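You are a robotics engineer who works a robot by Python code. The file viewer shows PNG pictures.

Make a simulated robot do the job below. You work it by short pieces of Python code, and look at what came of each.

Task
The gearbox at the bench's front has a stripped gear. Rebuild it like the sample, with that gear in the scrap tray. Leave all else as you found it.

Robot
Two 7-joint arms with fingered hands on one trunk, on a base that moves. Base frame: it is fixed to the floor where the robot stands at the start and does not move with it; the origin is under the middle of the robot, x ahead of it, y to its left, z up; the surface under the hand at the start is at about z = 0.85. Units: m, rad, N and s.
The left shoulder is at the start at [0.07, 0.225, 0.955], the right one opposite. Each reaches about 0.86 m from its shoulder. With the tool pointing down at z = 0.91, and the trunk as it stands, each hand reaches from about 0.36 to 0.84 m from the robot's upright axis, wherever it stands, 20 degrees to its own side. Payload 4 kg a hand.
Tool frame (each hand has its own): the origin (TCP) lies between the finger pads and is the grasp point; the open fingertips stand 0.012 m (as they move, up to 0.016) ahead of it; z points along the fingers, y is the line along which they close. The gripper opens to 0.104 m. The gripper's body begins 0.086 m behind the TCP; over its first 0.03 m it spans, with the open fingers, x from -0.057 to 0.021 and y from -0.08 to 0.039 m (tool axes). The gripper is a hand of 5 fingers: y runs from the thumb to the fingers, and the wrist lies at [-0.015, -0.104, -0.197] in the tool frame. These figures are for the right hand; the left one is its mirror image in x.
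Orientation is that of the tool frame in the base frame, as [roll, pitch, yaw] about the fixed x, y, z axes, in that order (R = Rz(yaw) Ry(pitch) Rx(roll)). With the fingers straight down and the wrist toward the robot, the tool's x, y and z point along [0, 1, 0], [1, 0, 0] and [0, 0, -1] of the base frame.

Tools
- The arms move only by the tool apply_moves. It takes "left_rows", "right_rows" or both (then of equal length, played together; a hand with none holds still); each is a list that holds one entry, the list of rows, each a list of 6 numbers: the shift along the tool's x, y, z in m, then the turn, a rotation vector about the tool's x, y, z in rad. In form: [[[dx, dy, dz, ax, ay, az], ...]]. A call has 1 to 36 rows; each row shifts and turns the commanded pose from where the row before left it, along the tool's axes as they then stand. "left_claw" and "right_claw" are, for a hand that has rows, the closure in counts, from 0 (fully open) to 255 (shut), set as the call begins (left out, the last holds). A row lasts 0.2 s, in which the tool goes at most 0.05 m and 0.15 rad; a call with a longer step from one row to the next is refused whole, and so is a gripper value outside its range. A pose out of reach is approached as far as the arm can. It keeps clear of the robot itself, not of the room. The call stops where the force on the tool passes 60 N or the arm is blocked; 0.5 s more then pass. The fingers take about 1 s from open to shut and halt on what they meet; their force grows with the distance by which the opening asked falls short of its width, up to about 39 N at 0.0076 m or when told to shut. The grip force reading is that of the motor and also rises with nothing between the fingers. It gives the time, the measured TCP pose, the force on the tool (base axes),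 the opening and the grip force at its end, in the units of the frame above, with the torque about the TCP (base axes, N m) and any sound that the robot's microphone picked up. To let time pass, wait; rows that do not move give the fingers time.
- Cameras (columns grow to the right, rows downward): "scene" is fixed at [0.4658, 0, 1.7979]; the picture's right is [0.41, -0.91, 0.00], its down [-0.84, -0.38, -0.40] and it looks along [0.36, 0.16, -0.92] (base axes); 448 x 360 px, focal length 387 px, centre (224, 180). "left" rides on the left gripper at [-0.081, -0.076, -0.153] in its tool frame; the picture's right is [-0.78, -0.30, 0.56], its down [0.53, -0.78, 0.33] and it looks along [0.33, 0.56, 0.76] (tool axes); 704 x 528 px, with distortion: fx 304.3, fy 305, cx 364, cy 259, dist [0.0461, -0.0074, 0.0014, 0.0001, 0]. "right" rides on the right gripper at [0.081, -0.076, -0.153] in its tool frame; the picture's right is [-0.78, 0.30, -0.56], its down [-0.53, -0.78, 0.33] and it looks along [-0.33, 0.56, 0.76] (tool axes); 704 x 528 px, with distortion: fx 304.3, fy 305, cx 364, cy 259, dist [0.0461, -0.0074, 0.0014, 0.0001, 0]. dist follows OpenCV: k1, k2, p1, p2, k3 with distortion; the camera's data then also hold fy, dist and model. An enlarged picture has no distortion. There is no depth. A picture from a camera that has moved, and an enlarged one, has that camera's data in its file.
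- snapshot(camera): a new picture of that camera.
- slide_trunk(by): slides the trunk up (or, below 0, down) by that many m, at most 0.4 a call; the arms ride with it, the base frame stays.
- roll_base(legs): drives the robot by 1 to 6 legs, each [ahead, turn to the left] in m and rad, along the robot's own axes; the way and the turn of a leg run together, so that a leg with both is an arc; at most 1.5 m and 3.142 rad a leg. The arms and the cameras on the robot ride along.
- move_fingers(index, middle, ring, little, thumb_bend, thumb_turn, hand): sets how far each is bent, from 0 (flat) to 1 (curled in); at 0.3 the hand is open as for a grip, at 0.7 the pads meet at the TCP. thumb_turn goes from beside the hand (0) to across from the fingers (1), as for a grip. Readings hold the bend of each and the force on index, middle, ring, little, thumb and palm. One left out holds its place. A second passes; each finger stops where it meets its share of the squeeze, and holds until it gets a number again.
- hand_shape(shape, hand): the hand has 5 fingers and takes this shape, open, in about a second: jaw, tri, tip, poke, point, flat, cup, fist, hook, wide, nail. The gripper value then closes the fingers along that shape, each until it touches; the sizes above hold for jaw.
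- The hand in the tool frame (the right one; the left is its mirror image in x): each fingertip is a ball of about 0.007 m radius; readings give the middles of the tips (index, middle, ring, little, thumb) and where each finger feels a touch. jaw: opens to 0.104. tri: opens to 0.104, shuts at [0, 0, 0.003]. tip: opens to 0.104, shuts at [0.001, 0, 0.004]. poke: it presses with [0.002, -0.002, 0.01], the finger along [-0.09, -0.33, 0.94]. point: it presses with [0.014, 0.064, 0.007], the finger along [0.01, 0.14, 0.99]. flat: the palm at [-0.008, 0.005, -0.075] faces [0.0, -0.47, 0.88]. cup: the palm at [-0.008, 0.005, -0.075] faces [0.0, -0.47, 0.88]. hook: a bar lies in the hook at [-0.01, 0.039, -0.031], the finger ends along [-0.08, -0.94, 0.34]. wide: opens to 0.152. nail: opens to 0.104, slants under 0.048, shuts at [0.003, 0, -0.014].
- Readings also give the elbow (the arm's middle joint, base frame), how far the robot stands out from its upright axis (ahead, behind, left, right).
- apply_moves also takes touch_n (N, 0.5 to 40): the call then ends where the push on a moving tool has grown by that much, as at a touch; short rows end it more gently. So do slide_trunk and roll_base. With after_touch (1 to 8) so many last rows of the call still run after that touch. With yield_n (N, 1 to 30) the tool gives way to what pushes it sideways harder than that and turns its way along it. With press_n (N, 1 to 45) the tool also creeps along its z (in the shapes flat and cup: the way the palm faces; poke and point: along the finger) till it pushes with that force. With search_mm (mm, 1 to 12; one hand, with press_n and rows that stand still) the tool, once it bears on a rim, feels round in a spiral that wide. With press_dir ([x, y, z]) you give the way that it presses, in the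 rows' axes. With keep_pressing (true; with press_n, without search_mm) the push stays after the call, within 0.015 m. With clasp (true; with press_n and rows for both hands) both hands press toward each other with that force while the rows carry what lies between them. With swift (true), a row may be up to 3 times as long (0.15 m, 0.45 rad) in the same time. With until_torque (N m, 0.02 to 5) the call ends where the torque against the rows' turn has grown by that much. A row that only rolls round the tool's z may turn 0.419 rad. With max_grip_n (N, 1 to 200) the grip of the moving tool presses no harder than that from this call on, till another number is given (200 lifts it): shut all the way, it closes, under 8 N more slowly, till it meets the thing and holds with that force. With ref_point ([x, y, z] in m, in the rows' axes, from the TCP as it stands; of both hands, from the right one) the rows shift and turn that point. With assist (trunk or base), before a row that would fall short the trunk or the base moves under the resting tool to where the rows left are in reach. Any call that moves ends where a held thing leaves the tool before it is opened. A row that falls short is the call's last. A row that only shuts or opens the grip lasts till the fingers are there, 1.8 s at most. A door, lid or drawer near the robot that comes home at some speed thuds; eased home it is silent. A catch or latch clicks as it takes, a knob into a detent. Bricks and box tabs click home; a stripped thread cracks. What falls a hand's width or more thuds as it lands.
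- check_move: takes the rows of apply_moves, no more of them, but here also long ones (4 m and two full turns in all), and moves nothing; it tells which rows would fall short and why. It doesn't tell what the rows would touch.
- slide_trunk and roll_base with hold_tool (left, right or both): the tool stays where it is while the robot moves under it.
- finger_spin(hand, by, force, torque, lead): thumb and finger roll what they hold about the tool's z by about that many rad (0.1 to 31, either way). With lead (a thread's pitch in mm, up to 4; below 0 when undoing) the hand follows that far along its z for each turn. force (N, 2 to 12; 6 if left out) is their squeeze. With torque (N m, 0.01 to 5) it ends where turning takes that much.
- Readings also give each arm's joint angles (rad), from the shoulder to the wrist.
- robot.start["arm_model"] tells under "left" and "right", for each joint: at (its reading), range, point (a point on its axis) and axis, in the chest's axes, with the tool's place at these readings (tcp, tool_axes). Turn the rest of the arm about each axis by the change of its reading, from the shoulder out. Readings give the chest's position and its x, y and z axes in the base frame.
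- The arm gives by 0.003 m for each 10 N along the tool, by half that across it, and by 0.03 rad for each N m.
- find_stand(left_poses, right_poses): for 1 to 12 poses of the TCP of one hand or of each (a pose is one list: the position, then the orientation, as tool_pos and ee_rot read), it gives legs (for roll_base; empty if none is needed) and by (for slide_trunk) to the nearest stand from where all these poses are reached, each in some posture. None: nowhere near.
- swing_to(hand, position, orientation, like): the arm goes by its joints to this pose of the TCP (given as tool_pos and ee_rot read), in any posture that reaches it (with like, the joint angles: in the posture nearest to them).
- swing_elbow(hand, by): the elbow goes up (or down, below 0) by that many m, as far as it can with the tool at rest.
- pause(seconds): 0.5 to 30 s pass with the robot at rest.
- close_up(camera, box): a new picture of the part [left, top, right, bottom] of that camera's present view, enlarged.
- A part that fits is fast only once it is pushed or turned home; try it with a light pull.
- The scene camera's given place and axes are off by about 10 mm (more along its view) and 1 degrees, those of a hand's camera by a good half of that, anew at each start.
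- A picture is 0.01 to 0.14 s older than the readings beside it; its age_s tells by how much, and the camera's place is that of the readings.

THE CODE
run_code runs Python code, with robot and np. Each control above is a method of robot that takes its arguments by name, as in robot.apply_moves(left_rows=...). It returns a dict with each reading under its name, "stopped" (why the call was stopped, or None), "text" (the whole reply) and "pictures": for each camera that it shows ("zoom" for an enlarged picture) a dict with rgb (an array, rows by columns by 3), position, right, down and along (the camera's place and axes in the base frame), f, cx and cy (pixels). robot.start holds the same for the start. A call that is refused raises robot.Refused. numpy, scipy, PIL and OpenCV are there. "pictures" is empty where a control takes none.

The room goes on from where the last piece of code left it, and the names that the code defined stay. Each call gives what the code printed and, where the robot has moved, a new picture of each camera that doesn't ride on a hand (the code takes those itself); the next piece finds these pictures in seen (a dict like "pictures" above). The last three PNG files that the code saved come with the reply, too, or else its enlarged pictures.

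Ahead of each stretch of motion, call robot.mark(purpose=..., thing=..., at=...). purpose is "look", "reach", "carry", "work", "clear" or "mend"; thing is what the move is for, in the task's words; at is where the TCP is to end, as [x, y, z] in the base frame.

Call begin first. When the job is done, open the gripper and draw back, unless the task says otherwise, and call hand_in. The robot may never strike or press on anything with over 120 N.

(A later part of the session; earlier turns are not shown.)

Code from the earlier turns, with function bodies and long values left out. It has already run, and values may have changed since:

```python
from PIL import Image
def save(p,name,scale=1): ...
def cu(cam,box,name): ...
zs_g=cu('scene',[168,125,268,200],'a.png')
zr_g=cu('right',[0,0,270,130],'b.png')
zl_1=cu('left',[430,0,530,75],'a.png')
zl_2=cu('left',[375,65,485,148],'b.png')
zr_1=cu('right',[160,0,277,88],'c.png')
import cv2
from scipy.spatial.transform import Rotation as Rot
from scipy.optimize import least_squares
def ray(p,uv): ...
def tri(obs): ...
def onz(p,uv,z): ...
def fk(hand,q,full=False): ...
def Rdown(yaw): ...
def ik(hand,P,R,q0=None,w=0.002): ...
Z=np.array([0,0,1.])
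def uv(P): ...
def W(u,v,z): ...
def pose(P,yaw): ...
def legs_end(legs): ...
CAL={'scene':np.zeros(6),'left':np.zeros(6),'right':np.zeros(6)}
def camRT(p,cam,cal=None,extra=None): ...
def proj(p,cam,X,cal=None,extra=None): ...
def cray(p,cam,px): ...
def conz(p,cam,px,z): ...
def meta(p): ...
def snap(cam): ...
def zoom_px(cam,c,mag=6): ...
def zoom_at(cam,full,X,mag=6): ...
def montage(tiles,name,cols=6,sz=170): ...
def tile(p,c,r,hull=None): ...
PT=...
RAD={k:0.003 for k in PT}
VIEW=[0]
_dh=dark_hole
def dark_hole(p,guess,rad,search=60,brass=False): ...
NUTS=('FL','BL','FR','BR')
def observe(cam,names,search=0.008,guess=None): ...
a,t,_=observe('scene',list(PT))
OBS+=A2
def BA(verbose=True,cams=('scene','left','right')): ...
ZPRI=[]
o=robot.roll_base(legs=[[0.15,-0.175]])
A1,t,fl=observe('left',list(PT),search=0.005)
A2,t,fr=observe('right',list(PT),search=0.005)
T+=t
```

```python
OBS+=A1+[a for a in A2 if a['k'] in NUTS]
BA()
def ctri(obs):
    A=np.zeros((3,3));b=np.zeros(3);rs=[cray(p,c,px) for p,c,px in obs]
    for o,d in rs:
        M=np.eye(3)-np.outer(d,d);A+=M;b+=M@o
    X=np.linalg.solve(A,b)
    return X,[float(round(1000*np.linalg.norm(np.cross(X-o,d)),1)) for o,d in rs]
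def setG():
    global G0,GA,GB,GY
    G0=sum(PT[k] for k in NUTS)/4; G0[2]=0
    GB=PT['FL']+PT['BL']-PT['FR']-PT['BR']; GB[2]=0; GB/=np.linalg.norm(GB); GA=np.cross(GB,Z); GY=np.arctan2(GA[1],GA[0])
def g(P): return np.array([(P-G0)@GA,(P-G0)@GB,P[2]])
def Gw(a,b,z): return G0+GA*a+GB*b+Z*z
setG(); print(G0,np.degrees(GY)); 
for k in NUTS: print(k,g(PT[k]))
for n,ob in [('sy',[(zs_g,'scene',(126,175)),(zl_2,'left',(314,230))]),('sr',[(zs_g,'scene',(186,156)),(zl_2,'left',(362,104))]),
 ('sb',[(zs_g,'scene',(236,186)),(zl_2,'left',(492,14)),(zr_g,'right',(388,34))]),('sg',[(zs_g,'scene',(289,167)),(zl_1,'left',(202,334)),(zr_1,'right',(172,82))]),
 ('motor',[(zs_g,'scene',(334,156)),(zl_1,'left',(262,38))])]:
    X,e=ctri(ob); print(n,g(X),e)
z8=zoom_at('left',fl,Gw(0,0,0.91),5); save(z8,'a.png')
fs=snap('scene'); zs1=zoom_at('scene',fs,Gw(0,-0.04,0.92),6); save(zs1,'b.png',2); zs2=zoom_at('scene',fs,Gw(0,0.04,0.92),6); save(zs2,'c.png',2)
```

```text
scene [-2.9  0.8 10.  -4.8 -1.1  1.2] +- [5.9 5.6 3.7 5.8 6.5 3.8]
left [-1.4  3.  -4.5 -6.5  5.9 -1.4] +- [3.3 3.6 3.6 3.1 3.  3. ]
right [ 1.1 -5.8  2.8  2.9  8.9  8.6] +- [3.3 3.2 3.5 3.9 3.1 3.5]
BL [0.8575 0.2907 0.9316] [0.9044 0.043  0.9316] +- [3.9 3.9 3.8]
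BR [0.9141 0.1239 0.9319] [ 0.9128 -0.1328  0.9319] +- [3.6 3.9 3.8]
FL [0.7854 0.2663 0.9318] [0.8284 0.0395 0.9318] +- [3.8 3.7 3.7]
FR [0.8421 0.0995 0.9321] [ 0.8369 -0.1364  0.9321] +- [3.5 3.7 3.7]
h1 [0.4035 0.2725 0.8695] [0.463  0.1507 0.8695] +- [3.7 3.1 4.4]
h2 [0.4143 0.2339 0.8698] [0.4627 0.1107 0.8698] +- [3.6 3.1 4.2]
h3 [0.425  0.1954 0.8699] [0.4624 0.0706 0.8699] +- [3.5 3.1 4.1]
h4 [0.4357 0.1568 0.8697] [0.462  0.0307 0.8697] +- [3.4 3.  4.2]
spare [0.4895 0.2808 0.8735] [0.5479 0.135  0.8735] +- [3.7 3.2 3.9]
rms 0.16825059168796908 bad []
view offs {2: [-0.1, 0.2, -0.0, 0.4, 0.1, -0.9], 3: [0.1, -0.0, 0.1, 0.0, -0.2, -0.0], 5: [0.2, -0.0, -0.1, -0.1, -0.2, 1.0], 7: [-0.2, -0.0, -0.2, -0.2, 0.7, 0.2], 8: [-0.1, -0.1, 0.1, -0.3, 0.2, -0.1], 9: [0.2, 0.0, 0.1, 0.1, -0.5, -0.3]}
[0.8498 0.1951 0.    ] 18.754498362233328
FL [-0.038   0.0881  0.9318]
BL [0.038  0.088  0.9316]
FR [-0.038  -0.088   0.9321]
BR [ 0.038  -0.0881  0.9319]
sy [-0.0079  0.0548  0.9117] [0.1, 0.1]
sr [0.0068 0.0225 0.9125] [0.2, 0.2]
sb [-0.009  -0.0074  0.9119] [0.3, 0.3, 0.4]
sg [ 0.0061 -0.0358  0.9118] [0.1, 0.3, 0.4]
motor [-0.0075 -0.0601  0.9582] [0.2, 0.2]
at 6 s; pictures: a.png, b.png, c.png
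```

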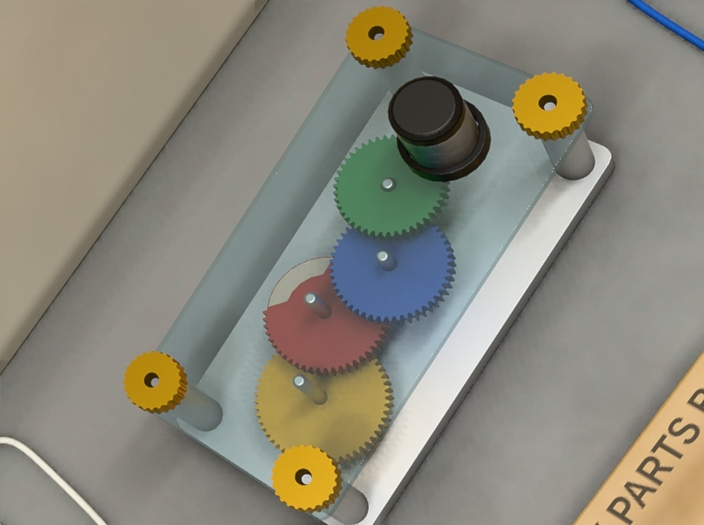

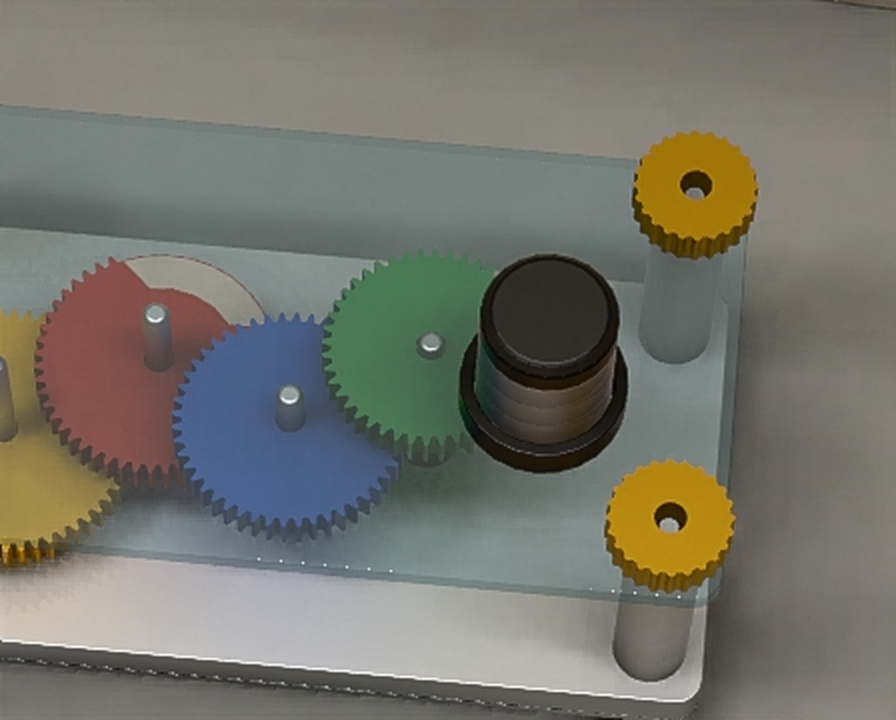

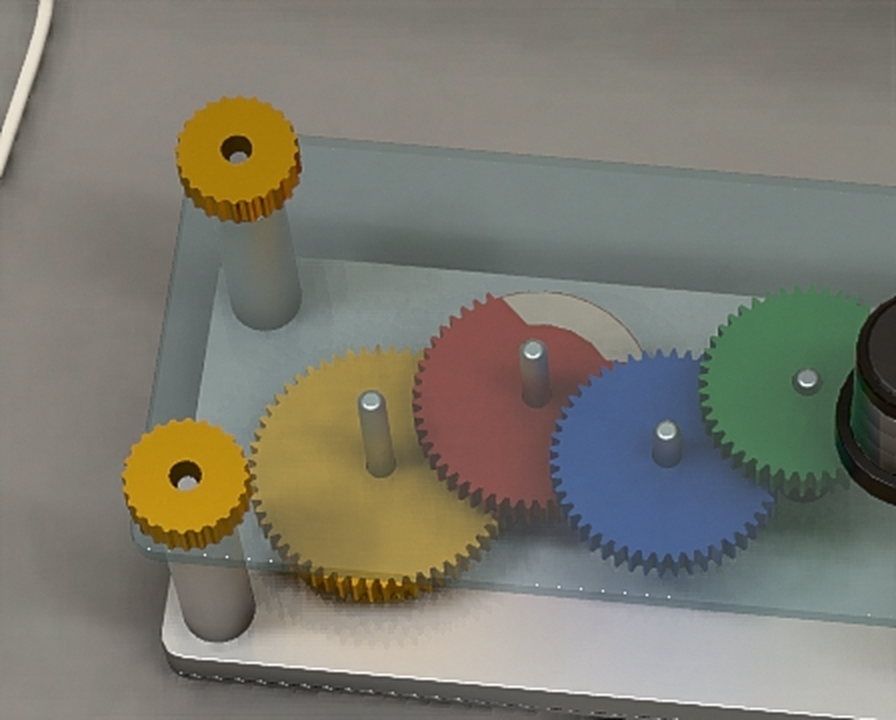

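```python
def zcyl(p,cam,px,c,r):
    o,d=cray(p,cam,px); oc=(o-c)[:2]; a=d[:2]@d[:2]; b=2*oc@d[:2]; cc=oc@oc-r*r; D=b*b-4*a*cc
    t=(-b-np.sqrt(max(D,0)))/(2*a); return round((o+t*d)[2],4)
def rad_at(p,cam,pxs,c,z): return [round(1000*np.linalg.norm((conz(p,cam,px,z)-c)[:2]),1) for px in pxs]
SH={'y':Gw(-0.0079,0.0548,0.912),'r':Gw(0.0068,0.0225,0.912),'b':Gw(-0.009,-0.0074,0.912),'g':Gw(0.0061,-0.0358,0.912)}; MOT=Gw(-0.0075,-0.0601,0.958)
print('nut r',rad_at(zr_1,'right',[(398,256),(537,352),(373,298)],PT['FR'],0.932))
print('nut bottom',zcyl(zr_1,'right',(430,408),PT['FR'],0.0125),zcyl(zl_1,'left',(520,143),PT['FR'],0.0125),zcyl(zl_2,'left',(300,385),PT['FL'],0.0125))
print('pillar top',zcyl(zr_1,'right',(420,428),PT['FR'],0.0075),zcyl(zl_1,'left',(550,158),PT['FR'],0.0075))
print('pillar foot',zcyl(zl_1,'left',(596,378),PT['FR'],0.0075),zcyl(zr_g,'right',(570,308),PT['FR'],0.0075))
for n,p,c,px in [('y',zl_2,'left',(365,326)),('r',zl_2,'left',(396,178)),('b',zl_2,'left',(508,61)),('b',zl_1,'left',(181,510)),('g',zl_1,'left',(207,350)),('g',zr_1,'right',(166,104))]:
    print('gear top',n,zcyl(p,c,px,SH[n],0.0025))
print('motor r',rad_at(zs1,'scene',[(481/2,318/2),(619/2,318/2)],MOT,0.956))
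print('collar top',zcyl(zr_1,'right',(280,201),MOT,0.017),'bottom',zcyl(zr_1,'right',(275,240),MOT,0.017), 'r',rad_at(zs1,'scene',[(460/2,390/2),(628/2,390/2)],MOT,0.923))
for z in (0.914,0.917,0.92):
    print('lid',z,[g(conz(zs1,'scene',(x/2,y/2),z))[:2] for x,y in [(0,105),(630,159),(742,280),(724,560),(150,548),(650,592)]],[g(conz(zs2,'scene',(x/2,y/2),z))[:2] for x,y in [(305,134),(180,215),(150,410)]])
    print('   ',[g(conz(zl_1,'left',px,z))[:2] for px in [(425,318),(352,44),(100,220)]],[g(conz(zr_1,'right',px,z))[:2] for px in [(205,300),(545,290)]])
def circ(c,r,z,n=72):
    t=np.linspace(0,2*np.pi,n); return np.c_[c[0]+r*np.cos(t),c[1]+r*np.sin(t),np.full(n,z)]
def overlay(p,cam,curves,name,scale=1.5):
    a=cv2.resize(p['rgb'],None,fx=scale,fy=scale,interpolation=cv2.INTER_CUBIC)
    cols=[(0,255,0),(255,0,255),(0,255,255),(255,255,0),(255,255,255),(255,100,0)]
    for i,C in enumerate(curves):
        q=(proj(p,cam,np.atleast_2d(C))*scale-0.5)
        if len(q)==1: cv2.drawMarker(a,tuple(np.round(q[0]).astype(int).tolist()),cols[i%6],cv2.MARKER_CROSS,9,1)
        else: cv2.polylines(a,[np.round(q*16).astype(np.int32)],False,cols[i%6],1,cv2.LINE_AA,4)
    Image.fromarray(a).save(name)
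def rect(a,b,z): return np.array([Gw(a,b,z),Gw(-a,b,z),Gw(-a,-b,z),Gw(a,-b,z),Gw(a,b,z)])
cv=[circ(PT['FR'],.0125,.932),circ(PT['FR'],.0125,.922),circ(PT['FR'],.0075,.913),rect(.048,.098,.917),circ(MOT,.017,.917),circ(MOT,.017,.925),circ(SH['g'],.022,.909),circ(SH['b'],.025,.899),circ(SH['r'],.027,.889),circ(SH['y'],.029,.879)]
overlay(zr_1,'right',cv,'a.png'); overlay(zl_1,'left',cv,'b.png'); overlay(zl_2,'left',cv,'c.png')
```

```text
nut r [np.float64(12.6), np.float64(12.8), np.float64(14.7)]
nut bottom 0.922 0.9233 0.9216
pillar top 0.913 0.914
pillar foot 0.8618 0.8617
gear top y 0.8801
gear top r 0.8904
gear top b 0.9003
gear top b 0.9001
gear top g 0.91
gear top g 0.9087
motor r [np.float64(13.7), np.float64(13.8)]
collar top 0.9238 bottom 0.9165 r [np.float64(17.1), np.float64(17.6)]
lid 0.914 [array([0.0525, 0.061 ]), array([ 0.0527, -0.0742]), array([ 0.0262, -0.0998]), array([-0.0383, -0.1002]), array([-0.0472,  0.0173]), array([-0.0469, -0.0856])] [array([0.0529, 0.077 ]), array([0.0308, 0.1009]), array([-0.0156,  0.1006])]
    [array([-0.0459, -0.0468]), array([ 0.0257, -0.1048]), array([ 0.0566, -0.056 ])] [array([-0.0434, -0.0518]), array([ 0.0046, -0.1002])]
lid 0.917 [array([0.0509, 0.0606]), array([ 0.0511, -0.0742]), array([ 0.0247, -0.0996]), array([-0.0396, -0.1001]), array([-0.0485,  0.017 ]), array([-0.0482, -0.0855])] [array([0.0513, 0.0765]), array([0.0292, 0.1004]), array([-0.017,  0.1  ])]
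    [array([-0.049 , -0.0444]), array([ 0.022 , -0.1017]), array([ 0.0526, -0.0534])] [array([-0.0471, -0.0522]), array([ 0.0005, -0.1001])]
lid 0.92 [array([0.0493, 0.0602]), array([ 0.0494, -0.0741]), array([ 0.0232, -0.0995]), array([-0.0409, -0.0999]), array([-0.0498,  0.0167]), array([-0.0495, -0.0854])] [array([0.0496, 0.076 ]), array([0.0276, 0.0998]), array([-0.0184,  0.0995])]
    [array([-0.0522, -0.0419]), array([ 0.0182, -0.0987]), array([ 0.0485, -0.0508])] [array([-0.0507, -0.0527]), array([-0.0037, -0.0999])]
at 6 s; pictures: a.png, b.png, c.png
```

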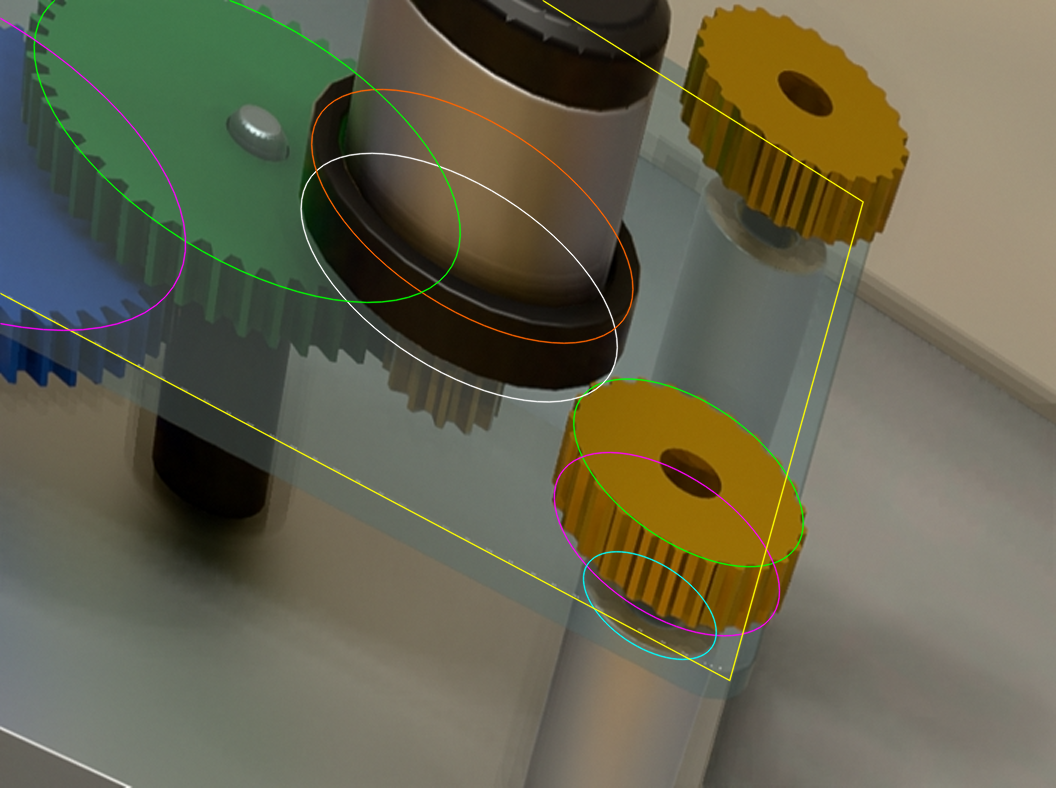

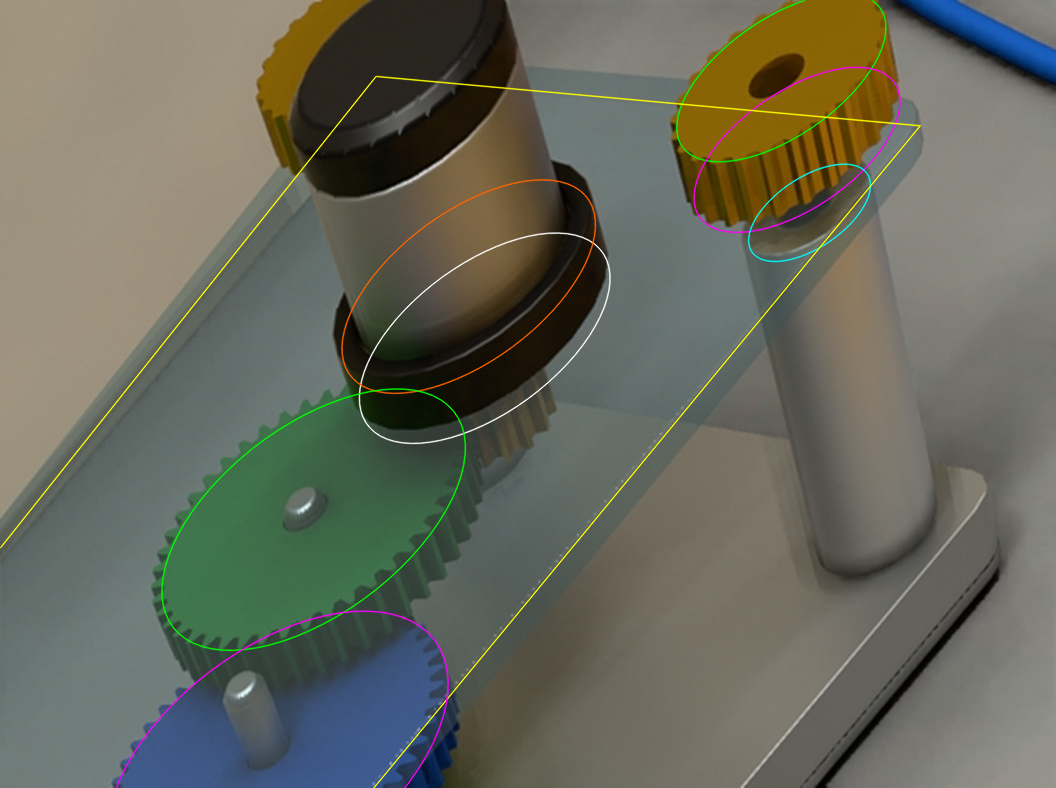

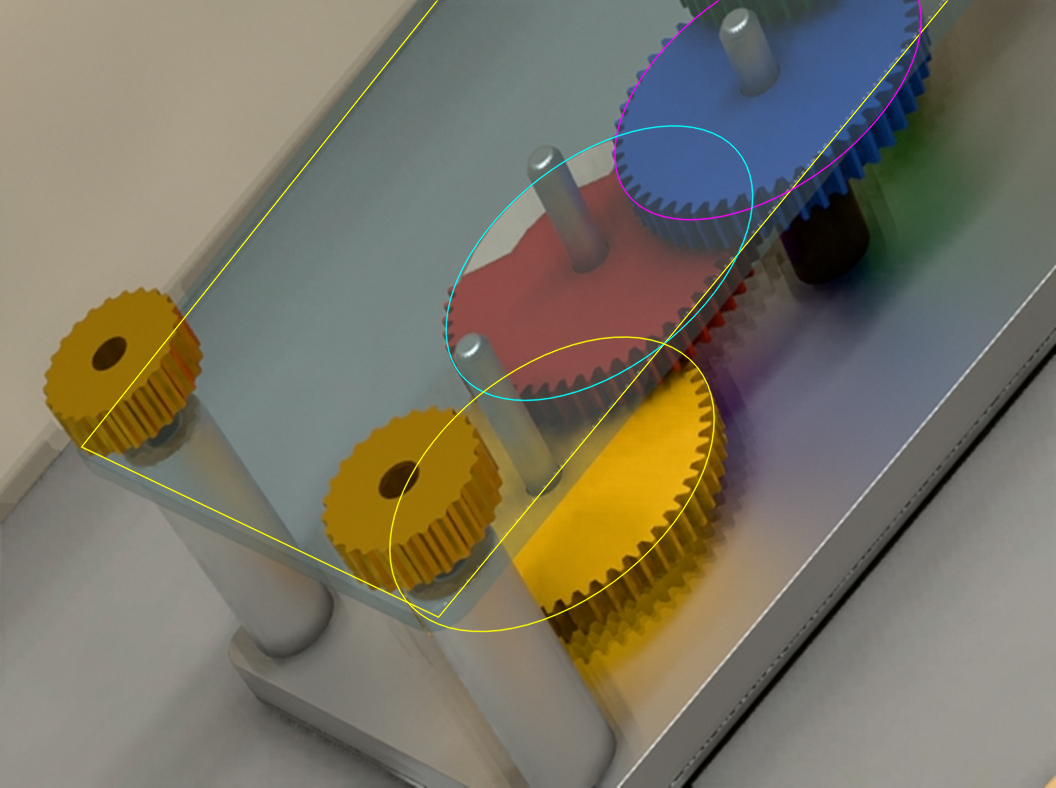

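```python
from scipy.spatial.transform import Slerp
ST={}
def upd(o):
    ST.update({k:v for k,v in o.items() if k not in('pictures',)}); return o
upd(o)
def cur(): return np.array(ST['left_tool_pos'],float),Rot.from_euler('xyz',ST['left_ee_rot']).as_matrix()
def heading(R): return np.arctan2(R[1,1],R[0,1])
def show(o=None,extra=True):
    o=ST if o is None else o
    P,R=cur(); tilt=Rot.from_matrix(R@Rdown(heading(R)).T).as_rotvec()
    print(f"t={o['clock']} stopped={o['stopped']} P={P} g={g(P)} head_g={np.degrees(heading(R)-GY):.1f} tilt={np.round(tilt[:2],3)} F={o['left_wrist_force']} T={o['left_ft_torque']} gap={o['left_finger_gap']} grip={o['left_gripper_force']} ff={o['left_finger forces']}")
    if extra: print('   tips',o['left_fingertips'],'q',o['left_joint angles'],'elbow',o['left_elbow'])
    known=('clock','left_','right_','trunk travel','robot x','stands out','chest ')
    for ln in o['text'].split('\n'):
        if not ln.startswith(known) or (ln.startswith('left_') and ln.split(':')[0] not in ('left_tool_pos','left_ee_rot','left_wrist_force','left_ft_torque','left_finger_gap','left_gripper_force','left_shape','left_bend','left_finger forces','left_fingertips','left_joint angles','left_elbow')): print('   >',ln)
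def path(wps,R1=None,v=0.04,w=0.12,acc=0.014,blend=0.03,start=None,rspan=(0,1),vend=0.0):
    P0,R0=cur() if start is None else start
    pts=[P0]+[np.array(p,float) for p in wps]; dense=[pts[0]]
    for i in range(1,len(pts)-1):
        a,b,c=pts[i-1],pts[i],pts[i+1]; la,lc=np.linalg.norm(b-a),np.linalg.norm(c-b)
        r1=min(blend,la*0.5); r2=min(blend,lc*0.5); s=b+(a-b)/la*r1; e=b+(c-b)/lc*r2
        for t in np.linspace(0,1,12): dense.append((1-t)**2*s+2*t*(1-t)*b+t*t*e)
    dense.append(pts[-1]); dense=np.array(dense)
    sl=np.r_[0,np.cumsum(np.linalg.norm(np.diff(dense,axis=0),axis=1)+1e-9)]; L=sl[-1]
    R1=R0 if R1 is None else R1; rv=Rot.from_matrix(R0.T@R1).as_rotvec(); ang=np.linalg.norm(rv)
    for n in range(1,200):
        k=np.arange(n)+0.5; prof=np.minimum(np.minimum(k*acc+0.001,(n-k)*acc+0.001+vend),v)
        if prof.sum()<L: continue
        s=np.cumsum(prof)/prof.sum(); fr=np.clip((s-rspan[0])/(rspan[1]-rspan[0]),0,1)
        if ang*np.diff(np.r_[0,fr]).max()<=w: break
    out=[];Pp,Rp=P0,R0
    for si,fi in zip(s,fr):
        P=np.array([np.interp(si*L,sl,dense[:,j]) for j in range(3)]); R=R0@Rot.from_rotvec(rv*fi).as_matrix()
        out.append(np.r_[Rp.T@(P-Pp),Rot.from_matrix(Rp.T@R).as_rotvec()].tolist()); Pp,Rp=P,R
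    return out
def mv(rows,claw=None,quiet=False,**kw):
    if claw is not None: kw['left_claw']=int(claw)
    o=upd(robot.apply_moves(left_rows=[rows],**kw))
    if not quiet: show(o)
    return o
def chk(rows): print(len(rows),'rows;',robot.check_move(left_rows=[rows])['text'])
def Rg(deg): return Rdown(GY+np.radians(deg))
ZERO=[[0.]*6]
robot.mark(purpose='reach',thing='motor',at=(MOT*[1,1,0]+Z*0.948).tolist())
upd(robot.hand_shape(shape='tri',hand='left')); show()
rows=path([MOT*[1,1,0]+Z*1.03-GA*0.0],Rg(-5)); chk(rows)
```

```text
t=7.0 stopped=None P=[0.6853 0.264  1.3878] g=[-0.1336  0.1181  1.3878] head_g=-28.9 tilt=[0.001 0.001] F=[0.1, -0.2, -0.1] T=[-0.01, 0.02, 0.02] gap=0.1021 grip=0.0 ff=[0.1, 0.0, 0.1, 0.0, 0.0, 0.0]
   tips [[-0.009, 0.058, 0.0031], [0.0091, 0.0586, 0.0042], [0.0245, -0.0074, -0.0522], [0.0364, -0.009, -0.0568], [-0.0003, -0.0588, 0.0021]] q [1.923, 0.997, -0.874, 1.566, 1.393, -2.012, 0.475] elbow [0.4773, 0.4315, 1.3244]
14 rows; every row is in reach
left fingertips at the last pose, as now bent (base frame): [[0.92, 0.141, 1.028], [0.916, 0.158, 1.027], [0.849, 0.158, 1.083], [0.844, 0.17, 1.088], [0.804, 0.122, 1.029]]
at 7 s; pictures: scene
```

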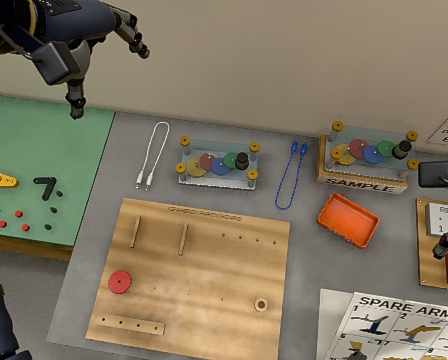

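```python
mv(rows,claw=120)
A1,T,fl=observe('left',list(NUTS),search=0.005)
montage(T,'a.png')
def tipcurves(p,cam='left'):
    P,R=cur(); Rc,t=camRT(p,cam); out=[]
    for tp in ST['left_fingertips']:
        c=P+R@np.array(tp); d=c-t; d/=np.linalg.norm(d); e1=np.cross(d,Z); e1/=np.linalg.norm(e1); e2=np.cross(d,e1); th=np.linspace(0,2*np.pi,40)
        out.append(c+0.007*(np.outer(np.cos(th),e1)+np.outer(np.sin(th),e2)))
    return out
save(fl,'l.png')
P,R=cur(); z=zoom_at('left',fl,P,3); overlay(z,'left',tipcurves(z),'b.png')
```

```text
t=10.4 stopped=None P=[0.8608 0.136  1.0297] g=[-0.0086 -0.0595  1.0297] head_g=-4.8 tilt=[-0.002  0.003] F=[-0.4, 0.1, 0.2] T=[0.02, 0.01, 0.0] gap=0.0537 grip=0.1 ff=[0.1, 0.0, 0.1, 0.0, 0.1, 0.0]
   tips [[-0.009, 0.0337, 0.005], [0.0088, 0.0353, 0.0038], [0.0251, -0.0073, -0.0547], [0.0369, -0.009, -0.0625], [-0.0006, -0.036, 0.0027]] q [1.381, 0.721, -1.337, 1.447, 0.834, -1.381, 1.154] elbow [0.5431, 0.3485, 1.2013]
   > left joints allow a turn about the tool's z of: [1.92, -1.571]
at 10 s; pictures: scene, a.png, l.png, b.png
```

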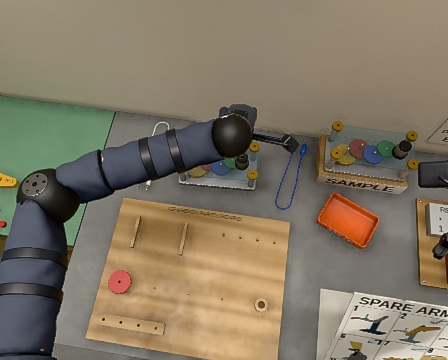

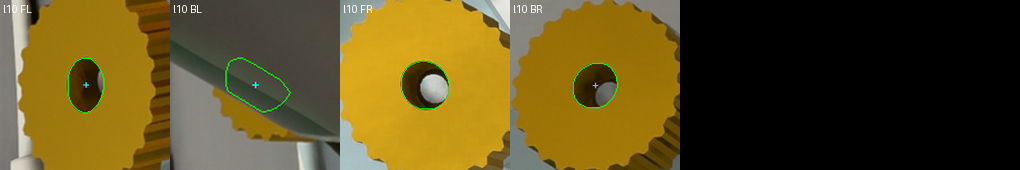

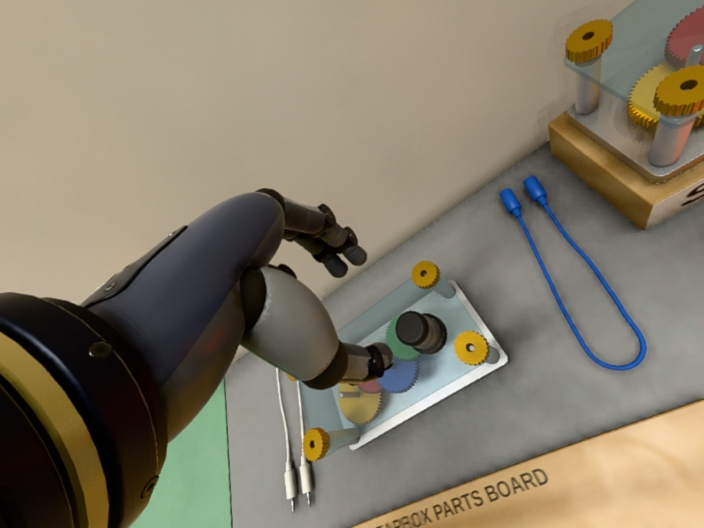

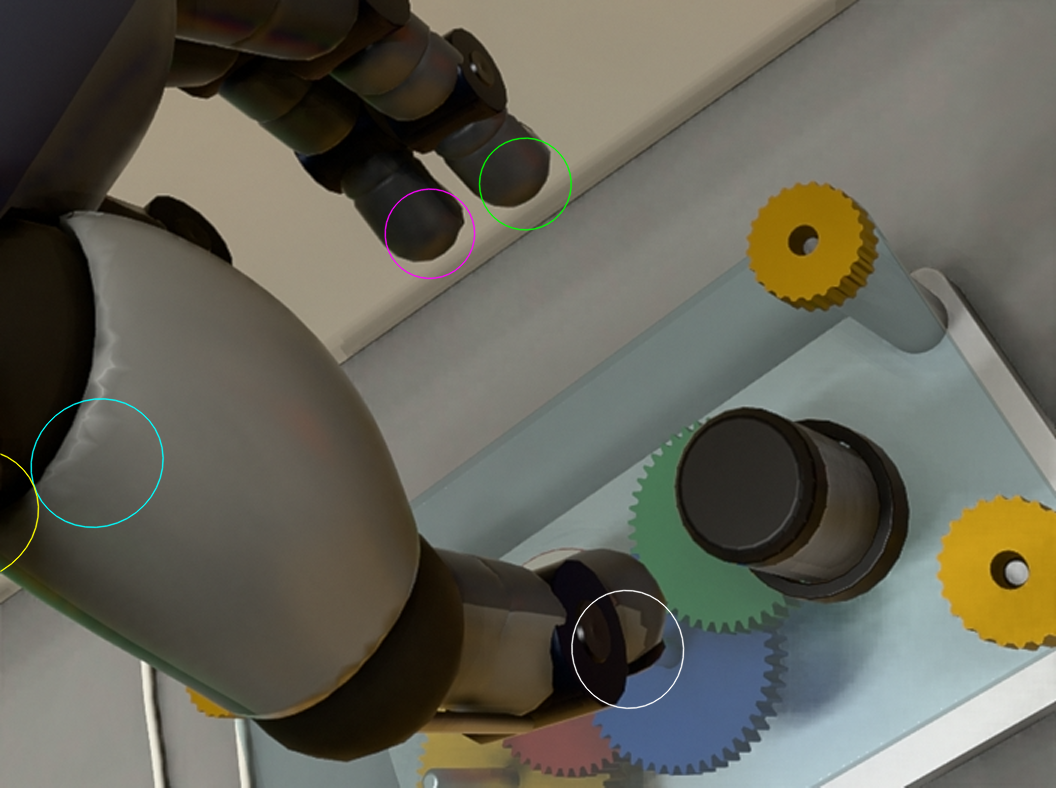

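```python
OBS+=[a for a in A1 if a['k']!='BL']
KNOWN=[]
P,R=cur()
for i,px in [(0,(508,166)),(1,(418,221)),(4,(614,601))]:
    KNOWN.append(dict(p=meta(z),cam='left',X=P+R@np.array(ST['left_fingertips'][i]),px=np.array(px)/1.5,sig=0.005))
def BA(verbose=True,cams=('scene','left','right')):
    names=sorted({o['k'] for o in OBS}); names=[k for k in names if sum(o['k']==k for o in OBS)>=2]
    ob=[o for o in OBS if o['k'] in names]; views=sorted({o['view'] for o in ob if o['cam']!='scene'})
    x0=np.r_[np.concatenate([CAL[c] for c in cams]),np.concatenate([PT[k] for k in names]),np.zeros(6*len(views))]
    nc=6*len(cams); npn=3*len(names)
    def f(x,split=False):
        r=[]
        for o in ob:
            i=cams.index(o['cam']); j=names.index(o['k'])
            ex=None if o['cam']=='scene' else x[nc+npn+6*views.index(o['view']):][:6]
            e=(proj(o['p'],o['cam'],x[nc+3*j:nc+3*j+3],x[6*i:6*i+6],ex)-o['px'])/o['p']['f']
            r.append(e/o.get('sig',0.0004))
        kn=[(proj(o['p'],o['cam'],o['X'],x[6*cams.index(o['cam']):][:6])-o['px'])/o['p']['f']/o['sig'] for o in KNOWN]
        if split: return np.array(r),np.array(kn)
        pr=[x[6*i:6*i+6]/(np.r_[[.008]*3,[.015]*3] if c=='scene' else np.r_[[.005]*3,[.01]*3]) for i,c in enumerate(cams)]
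        pv=(x[nc+npn:].reshape(-1,6)/np.r_[[.0004]*3,[.001]*3]).ravel()
        ex=[(x[nc+3*names.index(k)+2]-z)/s_ for k,z,s_ in ZPRI if k in names]
        return np.r_[np.concatenate(r),np.concatenate(kn),np.concatenate(pr),pv,ex]
    s=least_squares(f,x0,loss='soft_l1',f_scale=2,x_scale=1e-3); x=s.x
    C=np.linalg.inv(s.jac.T@s.jac); sd=np.sqrt(np.diag(C))
    for i,c in enumerate(cams):
        CAL[c]=x[6*i:6*i+6]
        if verbose: print(c,np.round(CAL[c]*1000,1),'+-',np.round(sd[6*i:6*i+6]*1000,1))
    for j,k in enumerate(names):
        PT[k]=x[nc+3*j:nc+3*j+3].copy()
        if verbose: print(k,PT[k],'+-',np.round(sd[nc+3*j:nc+3*j+3]*1000,1))
    r,kn=f(x,True); print('rms',np.sqrt((r**2).mean()),'bad',[(o['view'],o['k'],np.round(e,1)) for o,e in zip(ob,r) if np.abs(e).max()>2.5],'known',np.round(kn,1).tolist())
    if verbose: print('view offs',{v:np.round(x[nc+npn+6*i:][:6]*1000,1).tolist() for i,v in enumerate(views)})
BA(); setG(); print(G0,np.degrees(GY))
def remeasure():
    global MOT
    for n,ob in [('y',[(zs_g,'scene',(126,175)),(zl_2,'left',(314,230))]),('r',[(zs_g,'scene',(186,156)),(zl_2,'left',(362,104))]),
     ('b',[(zs_g,'scene',(236,186)),(zl_2,'left',(492,14)),(zr_g,'right',(388,34))]),('g',[(zs_g,'scene',(289,167)),(zl_1,'left',(202,334)),(zr_1,'right',(172,82))])]:
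        SH[n],e=ctri(ob); print(n,g(SH[n]),e)
    MOT,e=ctri([(zs_g,'scene',(334,156)),(zl_1,'left',(262,38)),(zm,'left',(740/1.5,484/1.5))]); print('motor',MOT,g(MOT),e)
zm=z; remeasure()
overlay(z,'left',tipcurves(z)+[circ(MOT,.0138,MOT[2]-0.001),circ(MOT,.0175,MOT[2]-0.033)],'b.png')
```

```text
scene [-3.2  2.6  6.6 -8.3 -2.2 -0. ] +- [5.2 4.8 2.7 5.  5.4 2. ]
left [ 0.3  5.6 -9.8 -7.9  7.2 -2.6] +- [0.7 0.8 2.4 1.7 1.8 1.7]
right [ 1.3 -1.2 -0.9  3.4  9.1  7. ] +- [2.1 1.8 2.  2.6 2.5 2.2]
BL [0.8508 0.2891 0.9334] +- [1.2 1.3 2.1]
BR [0.9074 0.1226 0.934 ] +- [1.2 1.3 2.2]
FL [0.7789 0.2647 0.9337] +- [1.2 1.3 2. ]
FR [0.8355 0.0982 0.9342] +- [1.2 1.3 2.2]
h1 [0.3971 0.2704 0.8725] +- [1.3 1.4 2.6]
h2 [0.4079 0.2318 0.8727] +- [1.3 1.4 2.4]
h3 [0.4186 0.1933 0.8727] +- [1.3 1.4 2.3]
h4 [0.4294 0.1548 0.8726] +- [1.3 1.4 2.5]
spare [0.4829 0.2788 0.8764] +- [1.2 1.3 2. ]
rms 0.1664675145358561 bad [] known [[0.7, -0.2], [0.3, -1.1], [-0.7, 1.6]]
view offs {2: [-0.4, 0.2, 0.1, 0.4, 0.5, -1.0], 3: [0.1, -0.0, 0.2, 0.1, -0.6, 0.0], 5: [0.2, 0.1, -0.2, 0.3, -0.1, 1.2], 7: [-0.2, 0.0, -0.2, -0.0, 1.1, 0.4], 8: [0.0, -0.2, 0.0, -0.8, 0.1, -0.3], 9: [0.1, -0.1, 0.0, -0.2, -0.5, -0.5], 10: [0.2, -0.0, 0.1, 0.0, -0.3, 0.3]}
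[0.8431 0.1937 0.    ] 18.78189437315478
y [-0.0081  0.0547  0.9141] [0.1, 0.1]
r [0.0066 0.0225 0.9148] [0.1, 0.1]
b [-0.0089 -0.0075  0.9139] [0.3, 0.4, 0.6]
g [ 0.0061 -0.0358  0.9138] [0.2, 0.5, 0.5]
motor [0.855  0.1345 0.9607] [-0.0078 -0.0598  0.9607] [0.3, 0.4, 0.3]
at 10 s; pictures: b.png
```

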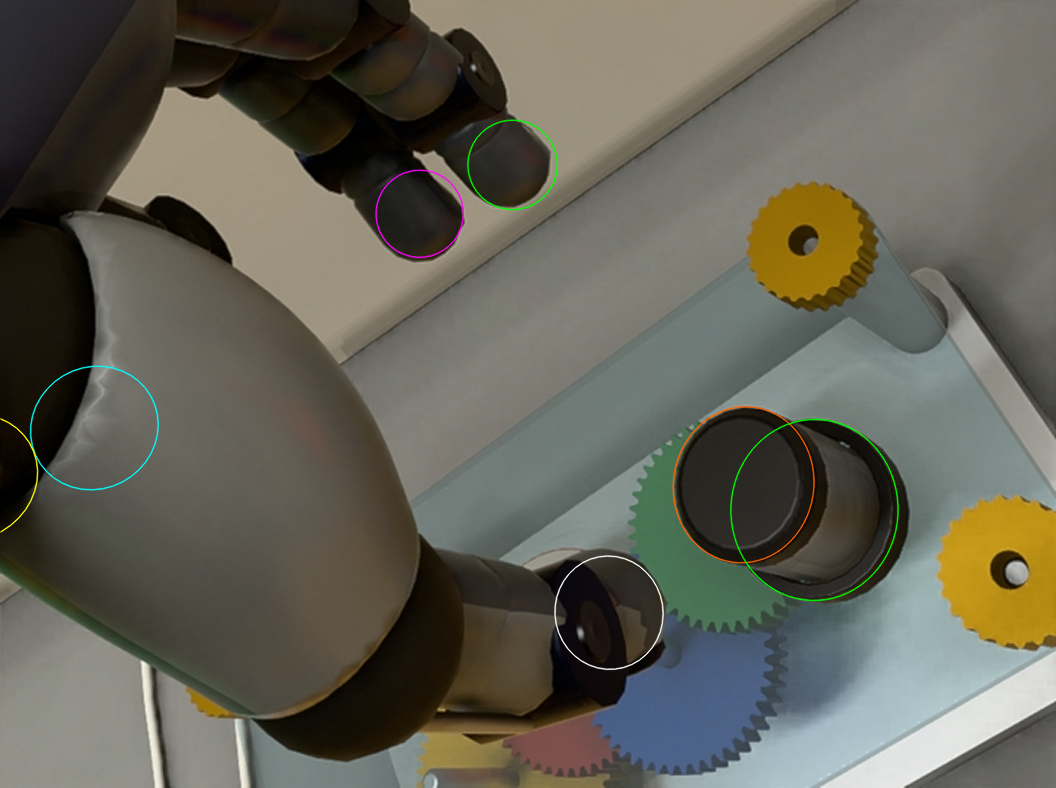

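```python
tgt=MOT*[1,1,0]+Z*0.951
mv(path([MOT*[1,1,0]+Z*0.985,tgt],Rg(-5),v=0.025,acc=0.008),touch_n=6)
A1,T,fl=observe('left',['FR','BR','FL'],search=0.003)
P,R=cur(); z=zoom_at('left',fl,P,3); overlay(z,'left',tipcurves(z)+[circ(MOT,.0138,MOT[2]-0.001)],'b.png'); montage(T,'a.png')
```

```text
t=14.2 stopped=None P=[0.8562 0.1349 0.9504] g=[-0.0066 -0.0598  0.9504] head_g=-5.1 tilt=[ 0.001 -0.003] F=[-0.5, 0.1, -0.1] T=[0.01, 0.01, 0.01] gap=0.0537 grip=0.1 ff=[0.1, 0.1, 0.0, 0.0, 0.1, 0.0]
   tips [[-0.009, 0.0337, 0.005], [0.0088, 0.0353, 0.0038], [0.0251, -0.0073, -0.0547], [0.0369, -0.009, -0.0625], [-0.0002, -0.0355, 0.0034]] q [1.262, 0.712, -1.391, 1.428, 0.738, -1.253, 1.232] elbow [0.5379, 0.3483, 1.1688]
   > left joints allow a turn about the tool's z of: [1.92, -1.571]
at 14 s; pictures: scene, b.png, a.png
```

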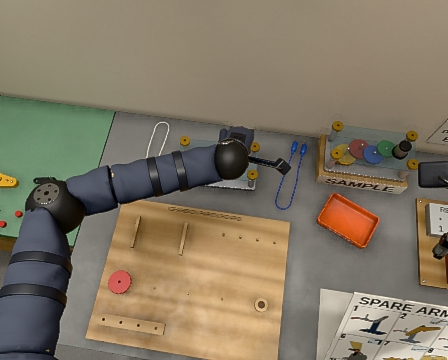

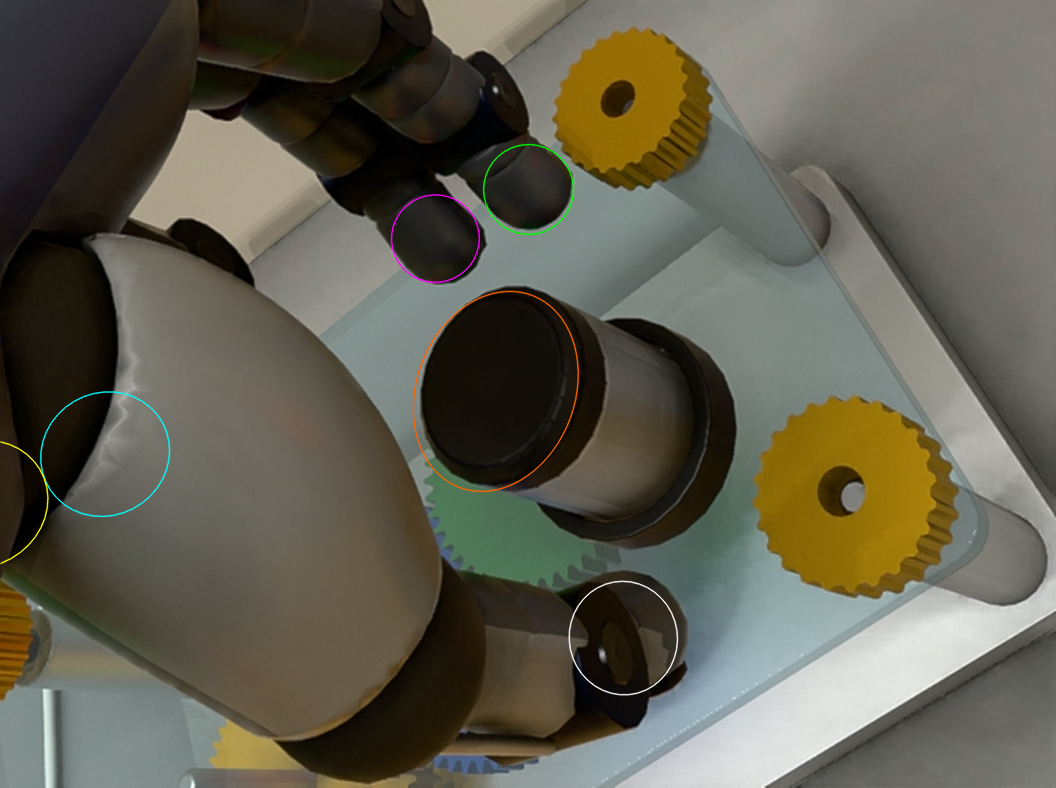

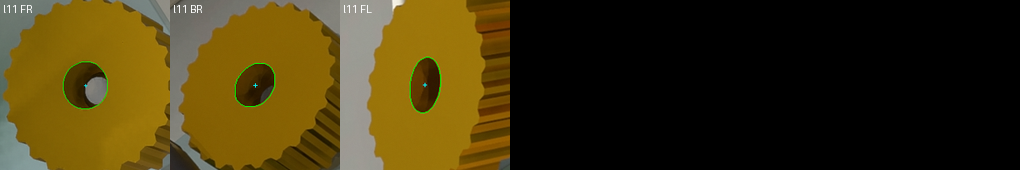

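```python
OBS+=A1
CMD=[*cur()]
def apply_rows(P,R,rows):
    for r in rows:
        P=P+R@np.array(r[:3]); R=R@Rot.from_rotvec(r[3:]).as_matrix()
    return P,R
def sync(): CMD[0],CMD[1]=cur()
_path=path
def path(wps,R1=None,**kw):
    kw.setdefault('start',(CMD[0],CMD[1])); return _path(wps,R1,**kw)
def mv(rows,claw=None,quiet=False,gain=0.25,**kw):
    if claw is not None: kw['left_claw']=int(claw)
    o=upd(robot.apply_moves(left_rows=[rows],**kw))
    P,R=apply_rows(CMD[0],CMD[1],rows); Pm,Rm=cur(); e=Pm-P; er=Rot.from_matrix(R.T@Rm).as_rotvec()
    if o['stopped'] or 'press_n' in kw or 'yield_n' in kw or np.linalg.norm(e)>0.005: sync()
    else:
        if np.linalg.norm(o['left_wrist_force'])>2.5: gain=0
        CMD[0]=P+gain*e; CMD[1]=R@Rot.from_rotvec(er*gain).as_matrix()
    if not quiet: show(o); print('   err mm',np.round(e*1000,1),'mrad',np.round(er*1000))
    return o
mv(ZERO,claw=255,max_grip_n=18)
print([k for k in ST if 'touch' in k]); print(ST['text'])
fl=snap('left'); P,R=cur(); z=zoom_at('left',fl,P,3); overlay(z,'left',tipcurves(z)+[circ(MOT,.0138,MOT[2]-0.001)],'b.png')
zgrip=z; gripstate=dict(ST)
```

```text
t=16.1 stopped=None P=[0.8561 0.1338 0.9509] g=[-0.007  -0.0609  0.9509] head_g=-5.2 tilt=[ 0.001 -0.003] F=[1.3, 0.3, 1.1] T=[0.0, -0.04, -0.03] gap=0.0202 grip=12.8 ff=[4.4, 3.0, 0.0, 0.1, 7.1, 0.0]
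   tips [[-0.0094, 0.0158, 0.0035], [0.0076, 0.0163, 0.0044], [0.025, -0.0074, -0.0565], [0.0364, -0.0079, -0.0628], [0.0002, -0.0202, 0.0035]] q [1.264, 0.714, -1.393, 1.429, 0.74, -1.253, 1.232] elbow [0.5379, 0.3483, 1.1688]
   > left_mean force: [0.08, 0.01, 0.13]
   > left_touch: [[-0.0069, 0.0104, 0.0046], [0.0059, 0.0116, 0.0041], -, -, [-0.0009, -0.0149, 0.0027]]
   > left joints allow a turn about the tool's z of: [1.92, -1.571]
   err mm [-0.1 -1.1  0.5] mrad [ 0. -0.  2.]
['left_touch']
clock: 16.1
left_tool_pos: [0.8561, 0.1338, 0.9509]
left_ee_rot: [3.139, 0.0, 1.808]
left_wrist_force: [1.3, 0.3, 1.1]
left_mean force: [0.08, 0.01, 0.13]
left_ft_torque: [0.0, -0.04, -0.03]
left_finger_gap: 0.0202
left_gripper_force: 12.8
left_shape: tri
left_bend: [0.63, 0.63, 0.96, 0.97, 0.61, 1.0]
left_finger forces: [4.4, 3.0, 0.0, 0.1, 7.1, 0.0]
left_fingertips: [[-0.0094, 0.0158, 0.0035], [0.0076, 0.0163, 0.0044], [0.025, -0.0074, -0.0565], [0.0364, -0.0079, -0.0628], [0.0002, -0.0202, 0.0035]]
left_touch: [[-0.0069, 0.0104, 0.0046], [0.0059, 0.0116, 0.0041], -, -, [-0.0009, -0.0149, 0.0027]]
left_joint angles: [1.264, 0.714, -1.393, 1.429, 0.74, -1.253, 1.232]
left_elbow: [0.5379, 0.3483, 1.1688]
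right_tool_pos: [0.7266, -0.2055, 1.3194]
right_ee_rot: [-3.14, -0.001, 1.393]
right_wrist_force: [0.7, -0.6, -0.5]
right_mean force: [-0.05, -0.04, -0.04]
right_ft_torque: [-0.02, 0.05, 0.01]
right_finger_gap: 0.1037
right_gripper_force: 0.1
right_shape: jaw
right_bend: [0.3, 0.3, 0.3, 0.3, 0.3, 0.97]
right_finger forces: [0.1, 0.0, 0.0, 0.1, 0.0, 0.1]
right_fingertips: [[0.0063, 0.0579, 0.0028], [-0.0116, 0.0591, 0.0034], [-0.0278, 0.0593, -0.0003], [-0.0434, 0.0574, -0.019], [-0.0002, -0.0592, 0.0024]]
right_joint angles: [1.676, 0.239, -0.791, 1.361, 0.862, -1.986, 0.754]
right_elbow: [0.4816, -0.3637, 1.2924]
left joints allow a turn about the tool's z of: [1.92, -1.571]
trunk travel left (down, up): [-0.743, 0.197]
robot x, y, heading: [0.1472, -0.0123, -0.179]
stands out: [0.723, 0.27, 0.499, 0.368]
chest position: [0.1463, -0.0126, 1.247]
chest axes: [[0.9843, -0.1762, -0.0002], [0.1762, 0.9843, -0.0001], [0.0002, 0.0, 1.0]]
at 16 s; pictures: scene, b.png
```

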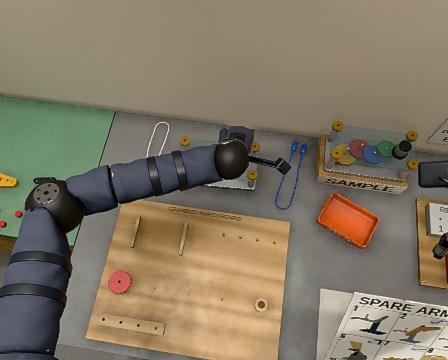

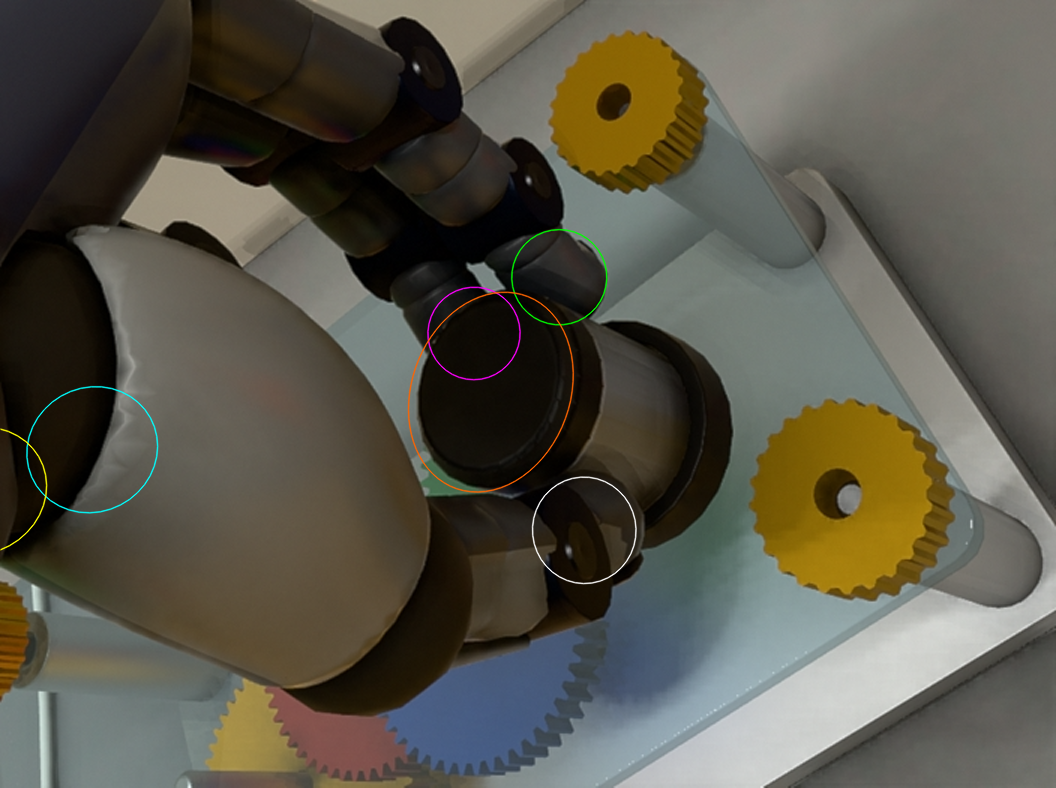

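```python
MOT_GRIP=cur()
robot.mark(purpose='carry',thing='motor',at=[0.579,-0.042,0.90])
mv(path([CMD[0]+Z*0.045],v=0.005,acc=0.002),touch_n=8)
fl=snap('left'); P,R=cur(); z=zoom_at('left',fl,P-Z*0.02,3); overlay(z,'left',tipcurves(z),'b.png')
```

```text
t=18.7 stopped=None P=[0.8563 0.1339 0.9966] g=[-0.0068 -0.0608  0.9966] head_g=-5.2 tilt=[ 0.001 -0.003] F=[0.7, -0.6, -0.6] T=[0.02, 0.01, 0.02] gap=0.0179 grip=18.7 ff=[10.1, 6.5, 0.0, 0.1, 15.9, 0.1]
   tips [[-0.0093, 0.0151, 0.0044], [0.0094, 0.0153, 0.0023], [0.025, -0.0051, -0.0663], [0.0368, -0.0044, -0.0709], [-0.0001, -0.0188, 0.0028]] q [1.323, 0.726, -1.351, 1.464, 0.787, -1.337, 1.19] elbow [0.5432, 0.3537, 1.1848]
   > left_touch: [[-0.0077, 0.0106, 0.0039], [0.0073, 0.012, 0.0024], -, -, [0.0001, -0.0144, 0.0033]]
   > left joints allow a turn about the tool's z of: [1.92, -1.571]
   > heard: pop
   err mm [ 0.1 -0.7  1.1] mrad [ 0. -0.  1.]
at 19 s; pictures: scene, b.png
```

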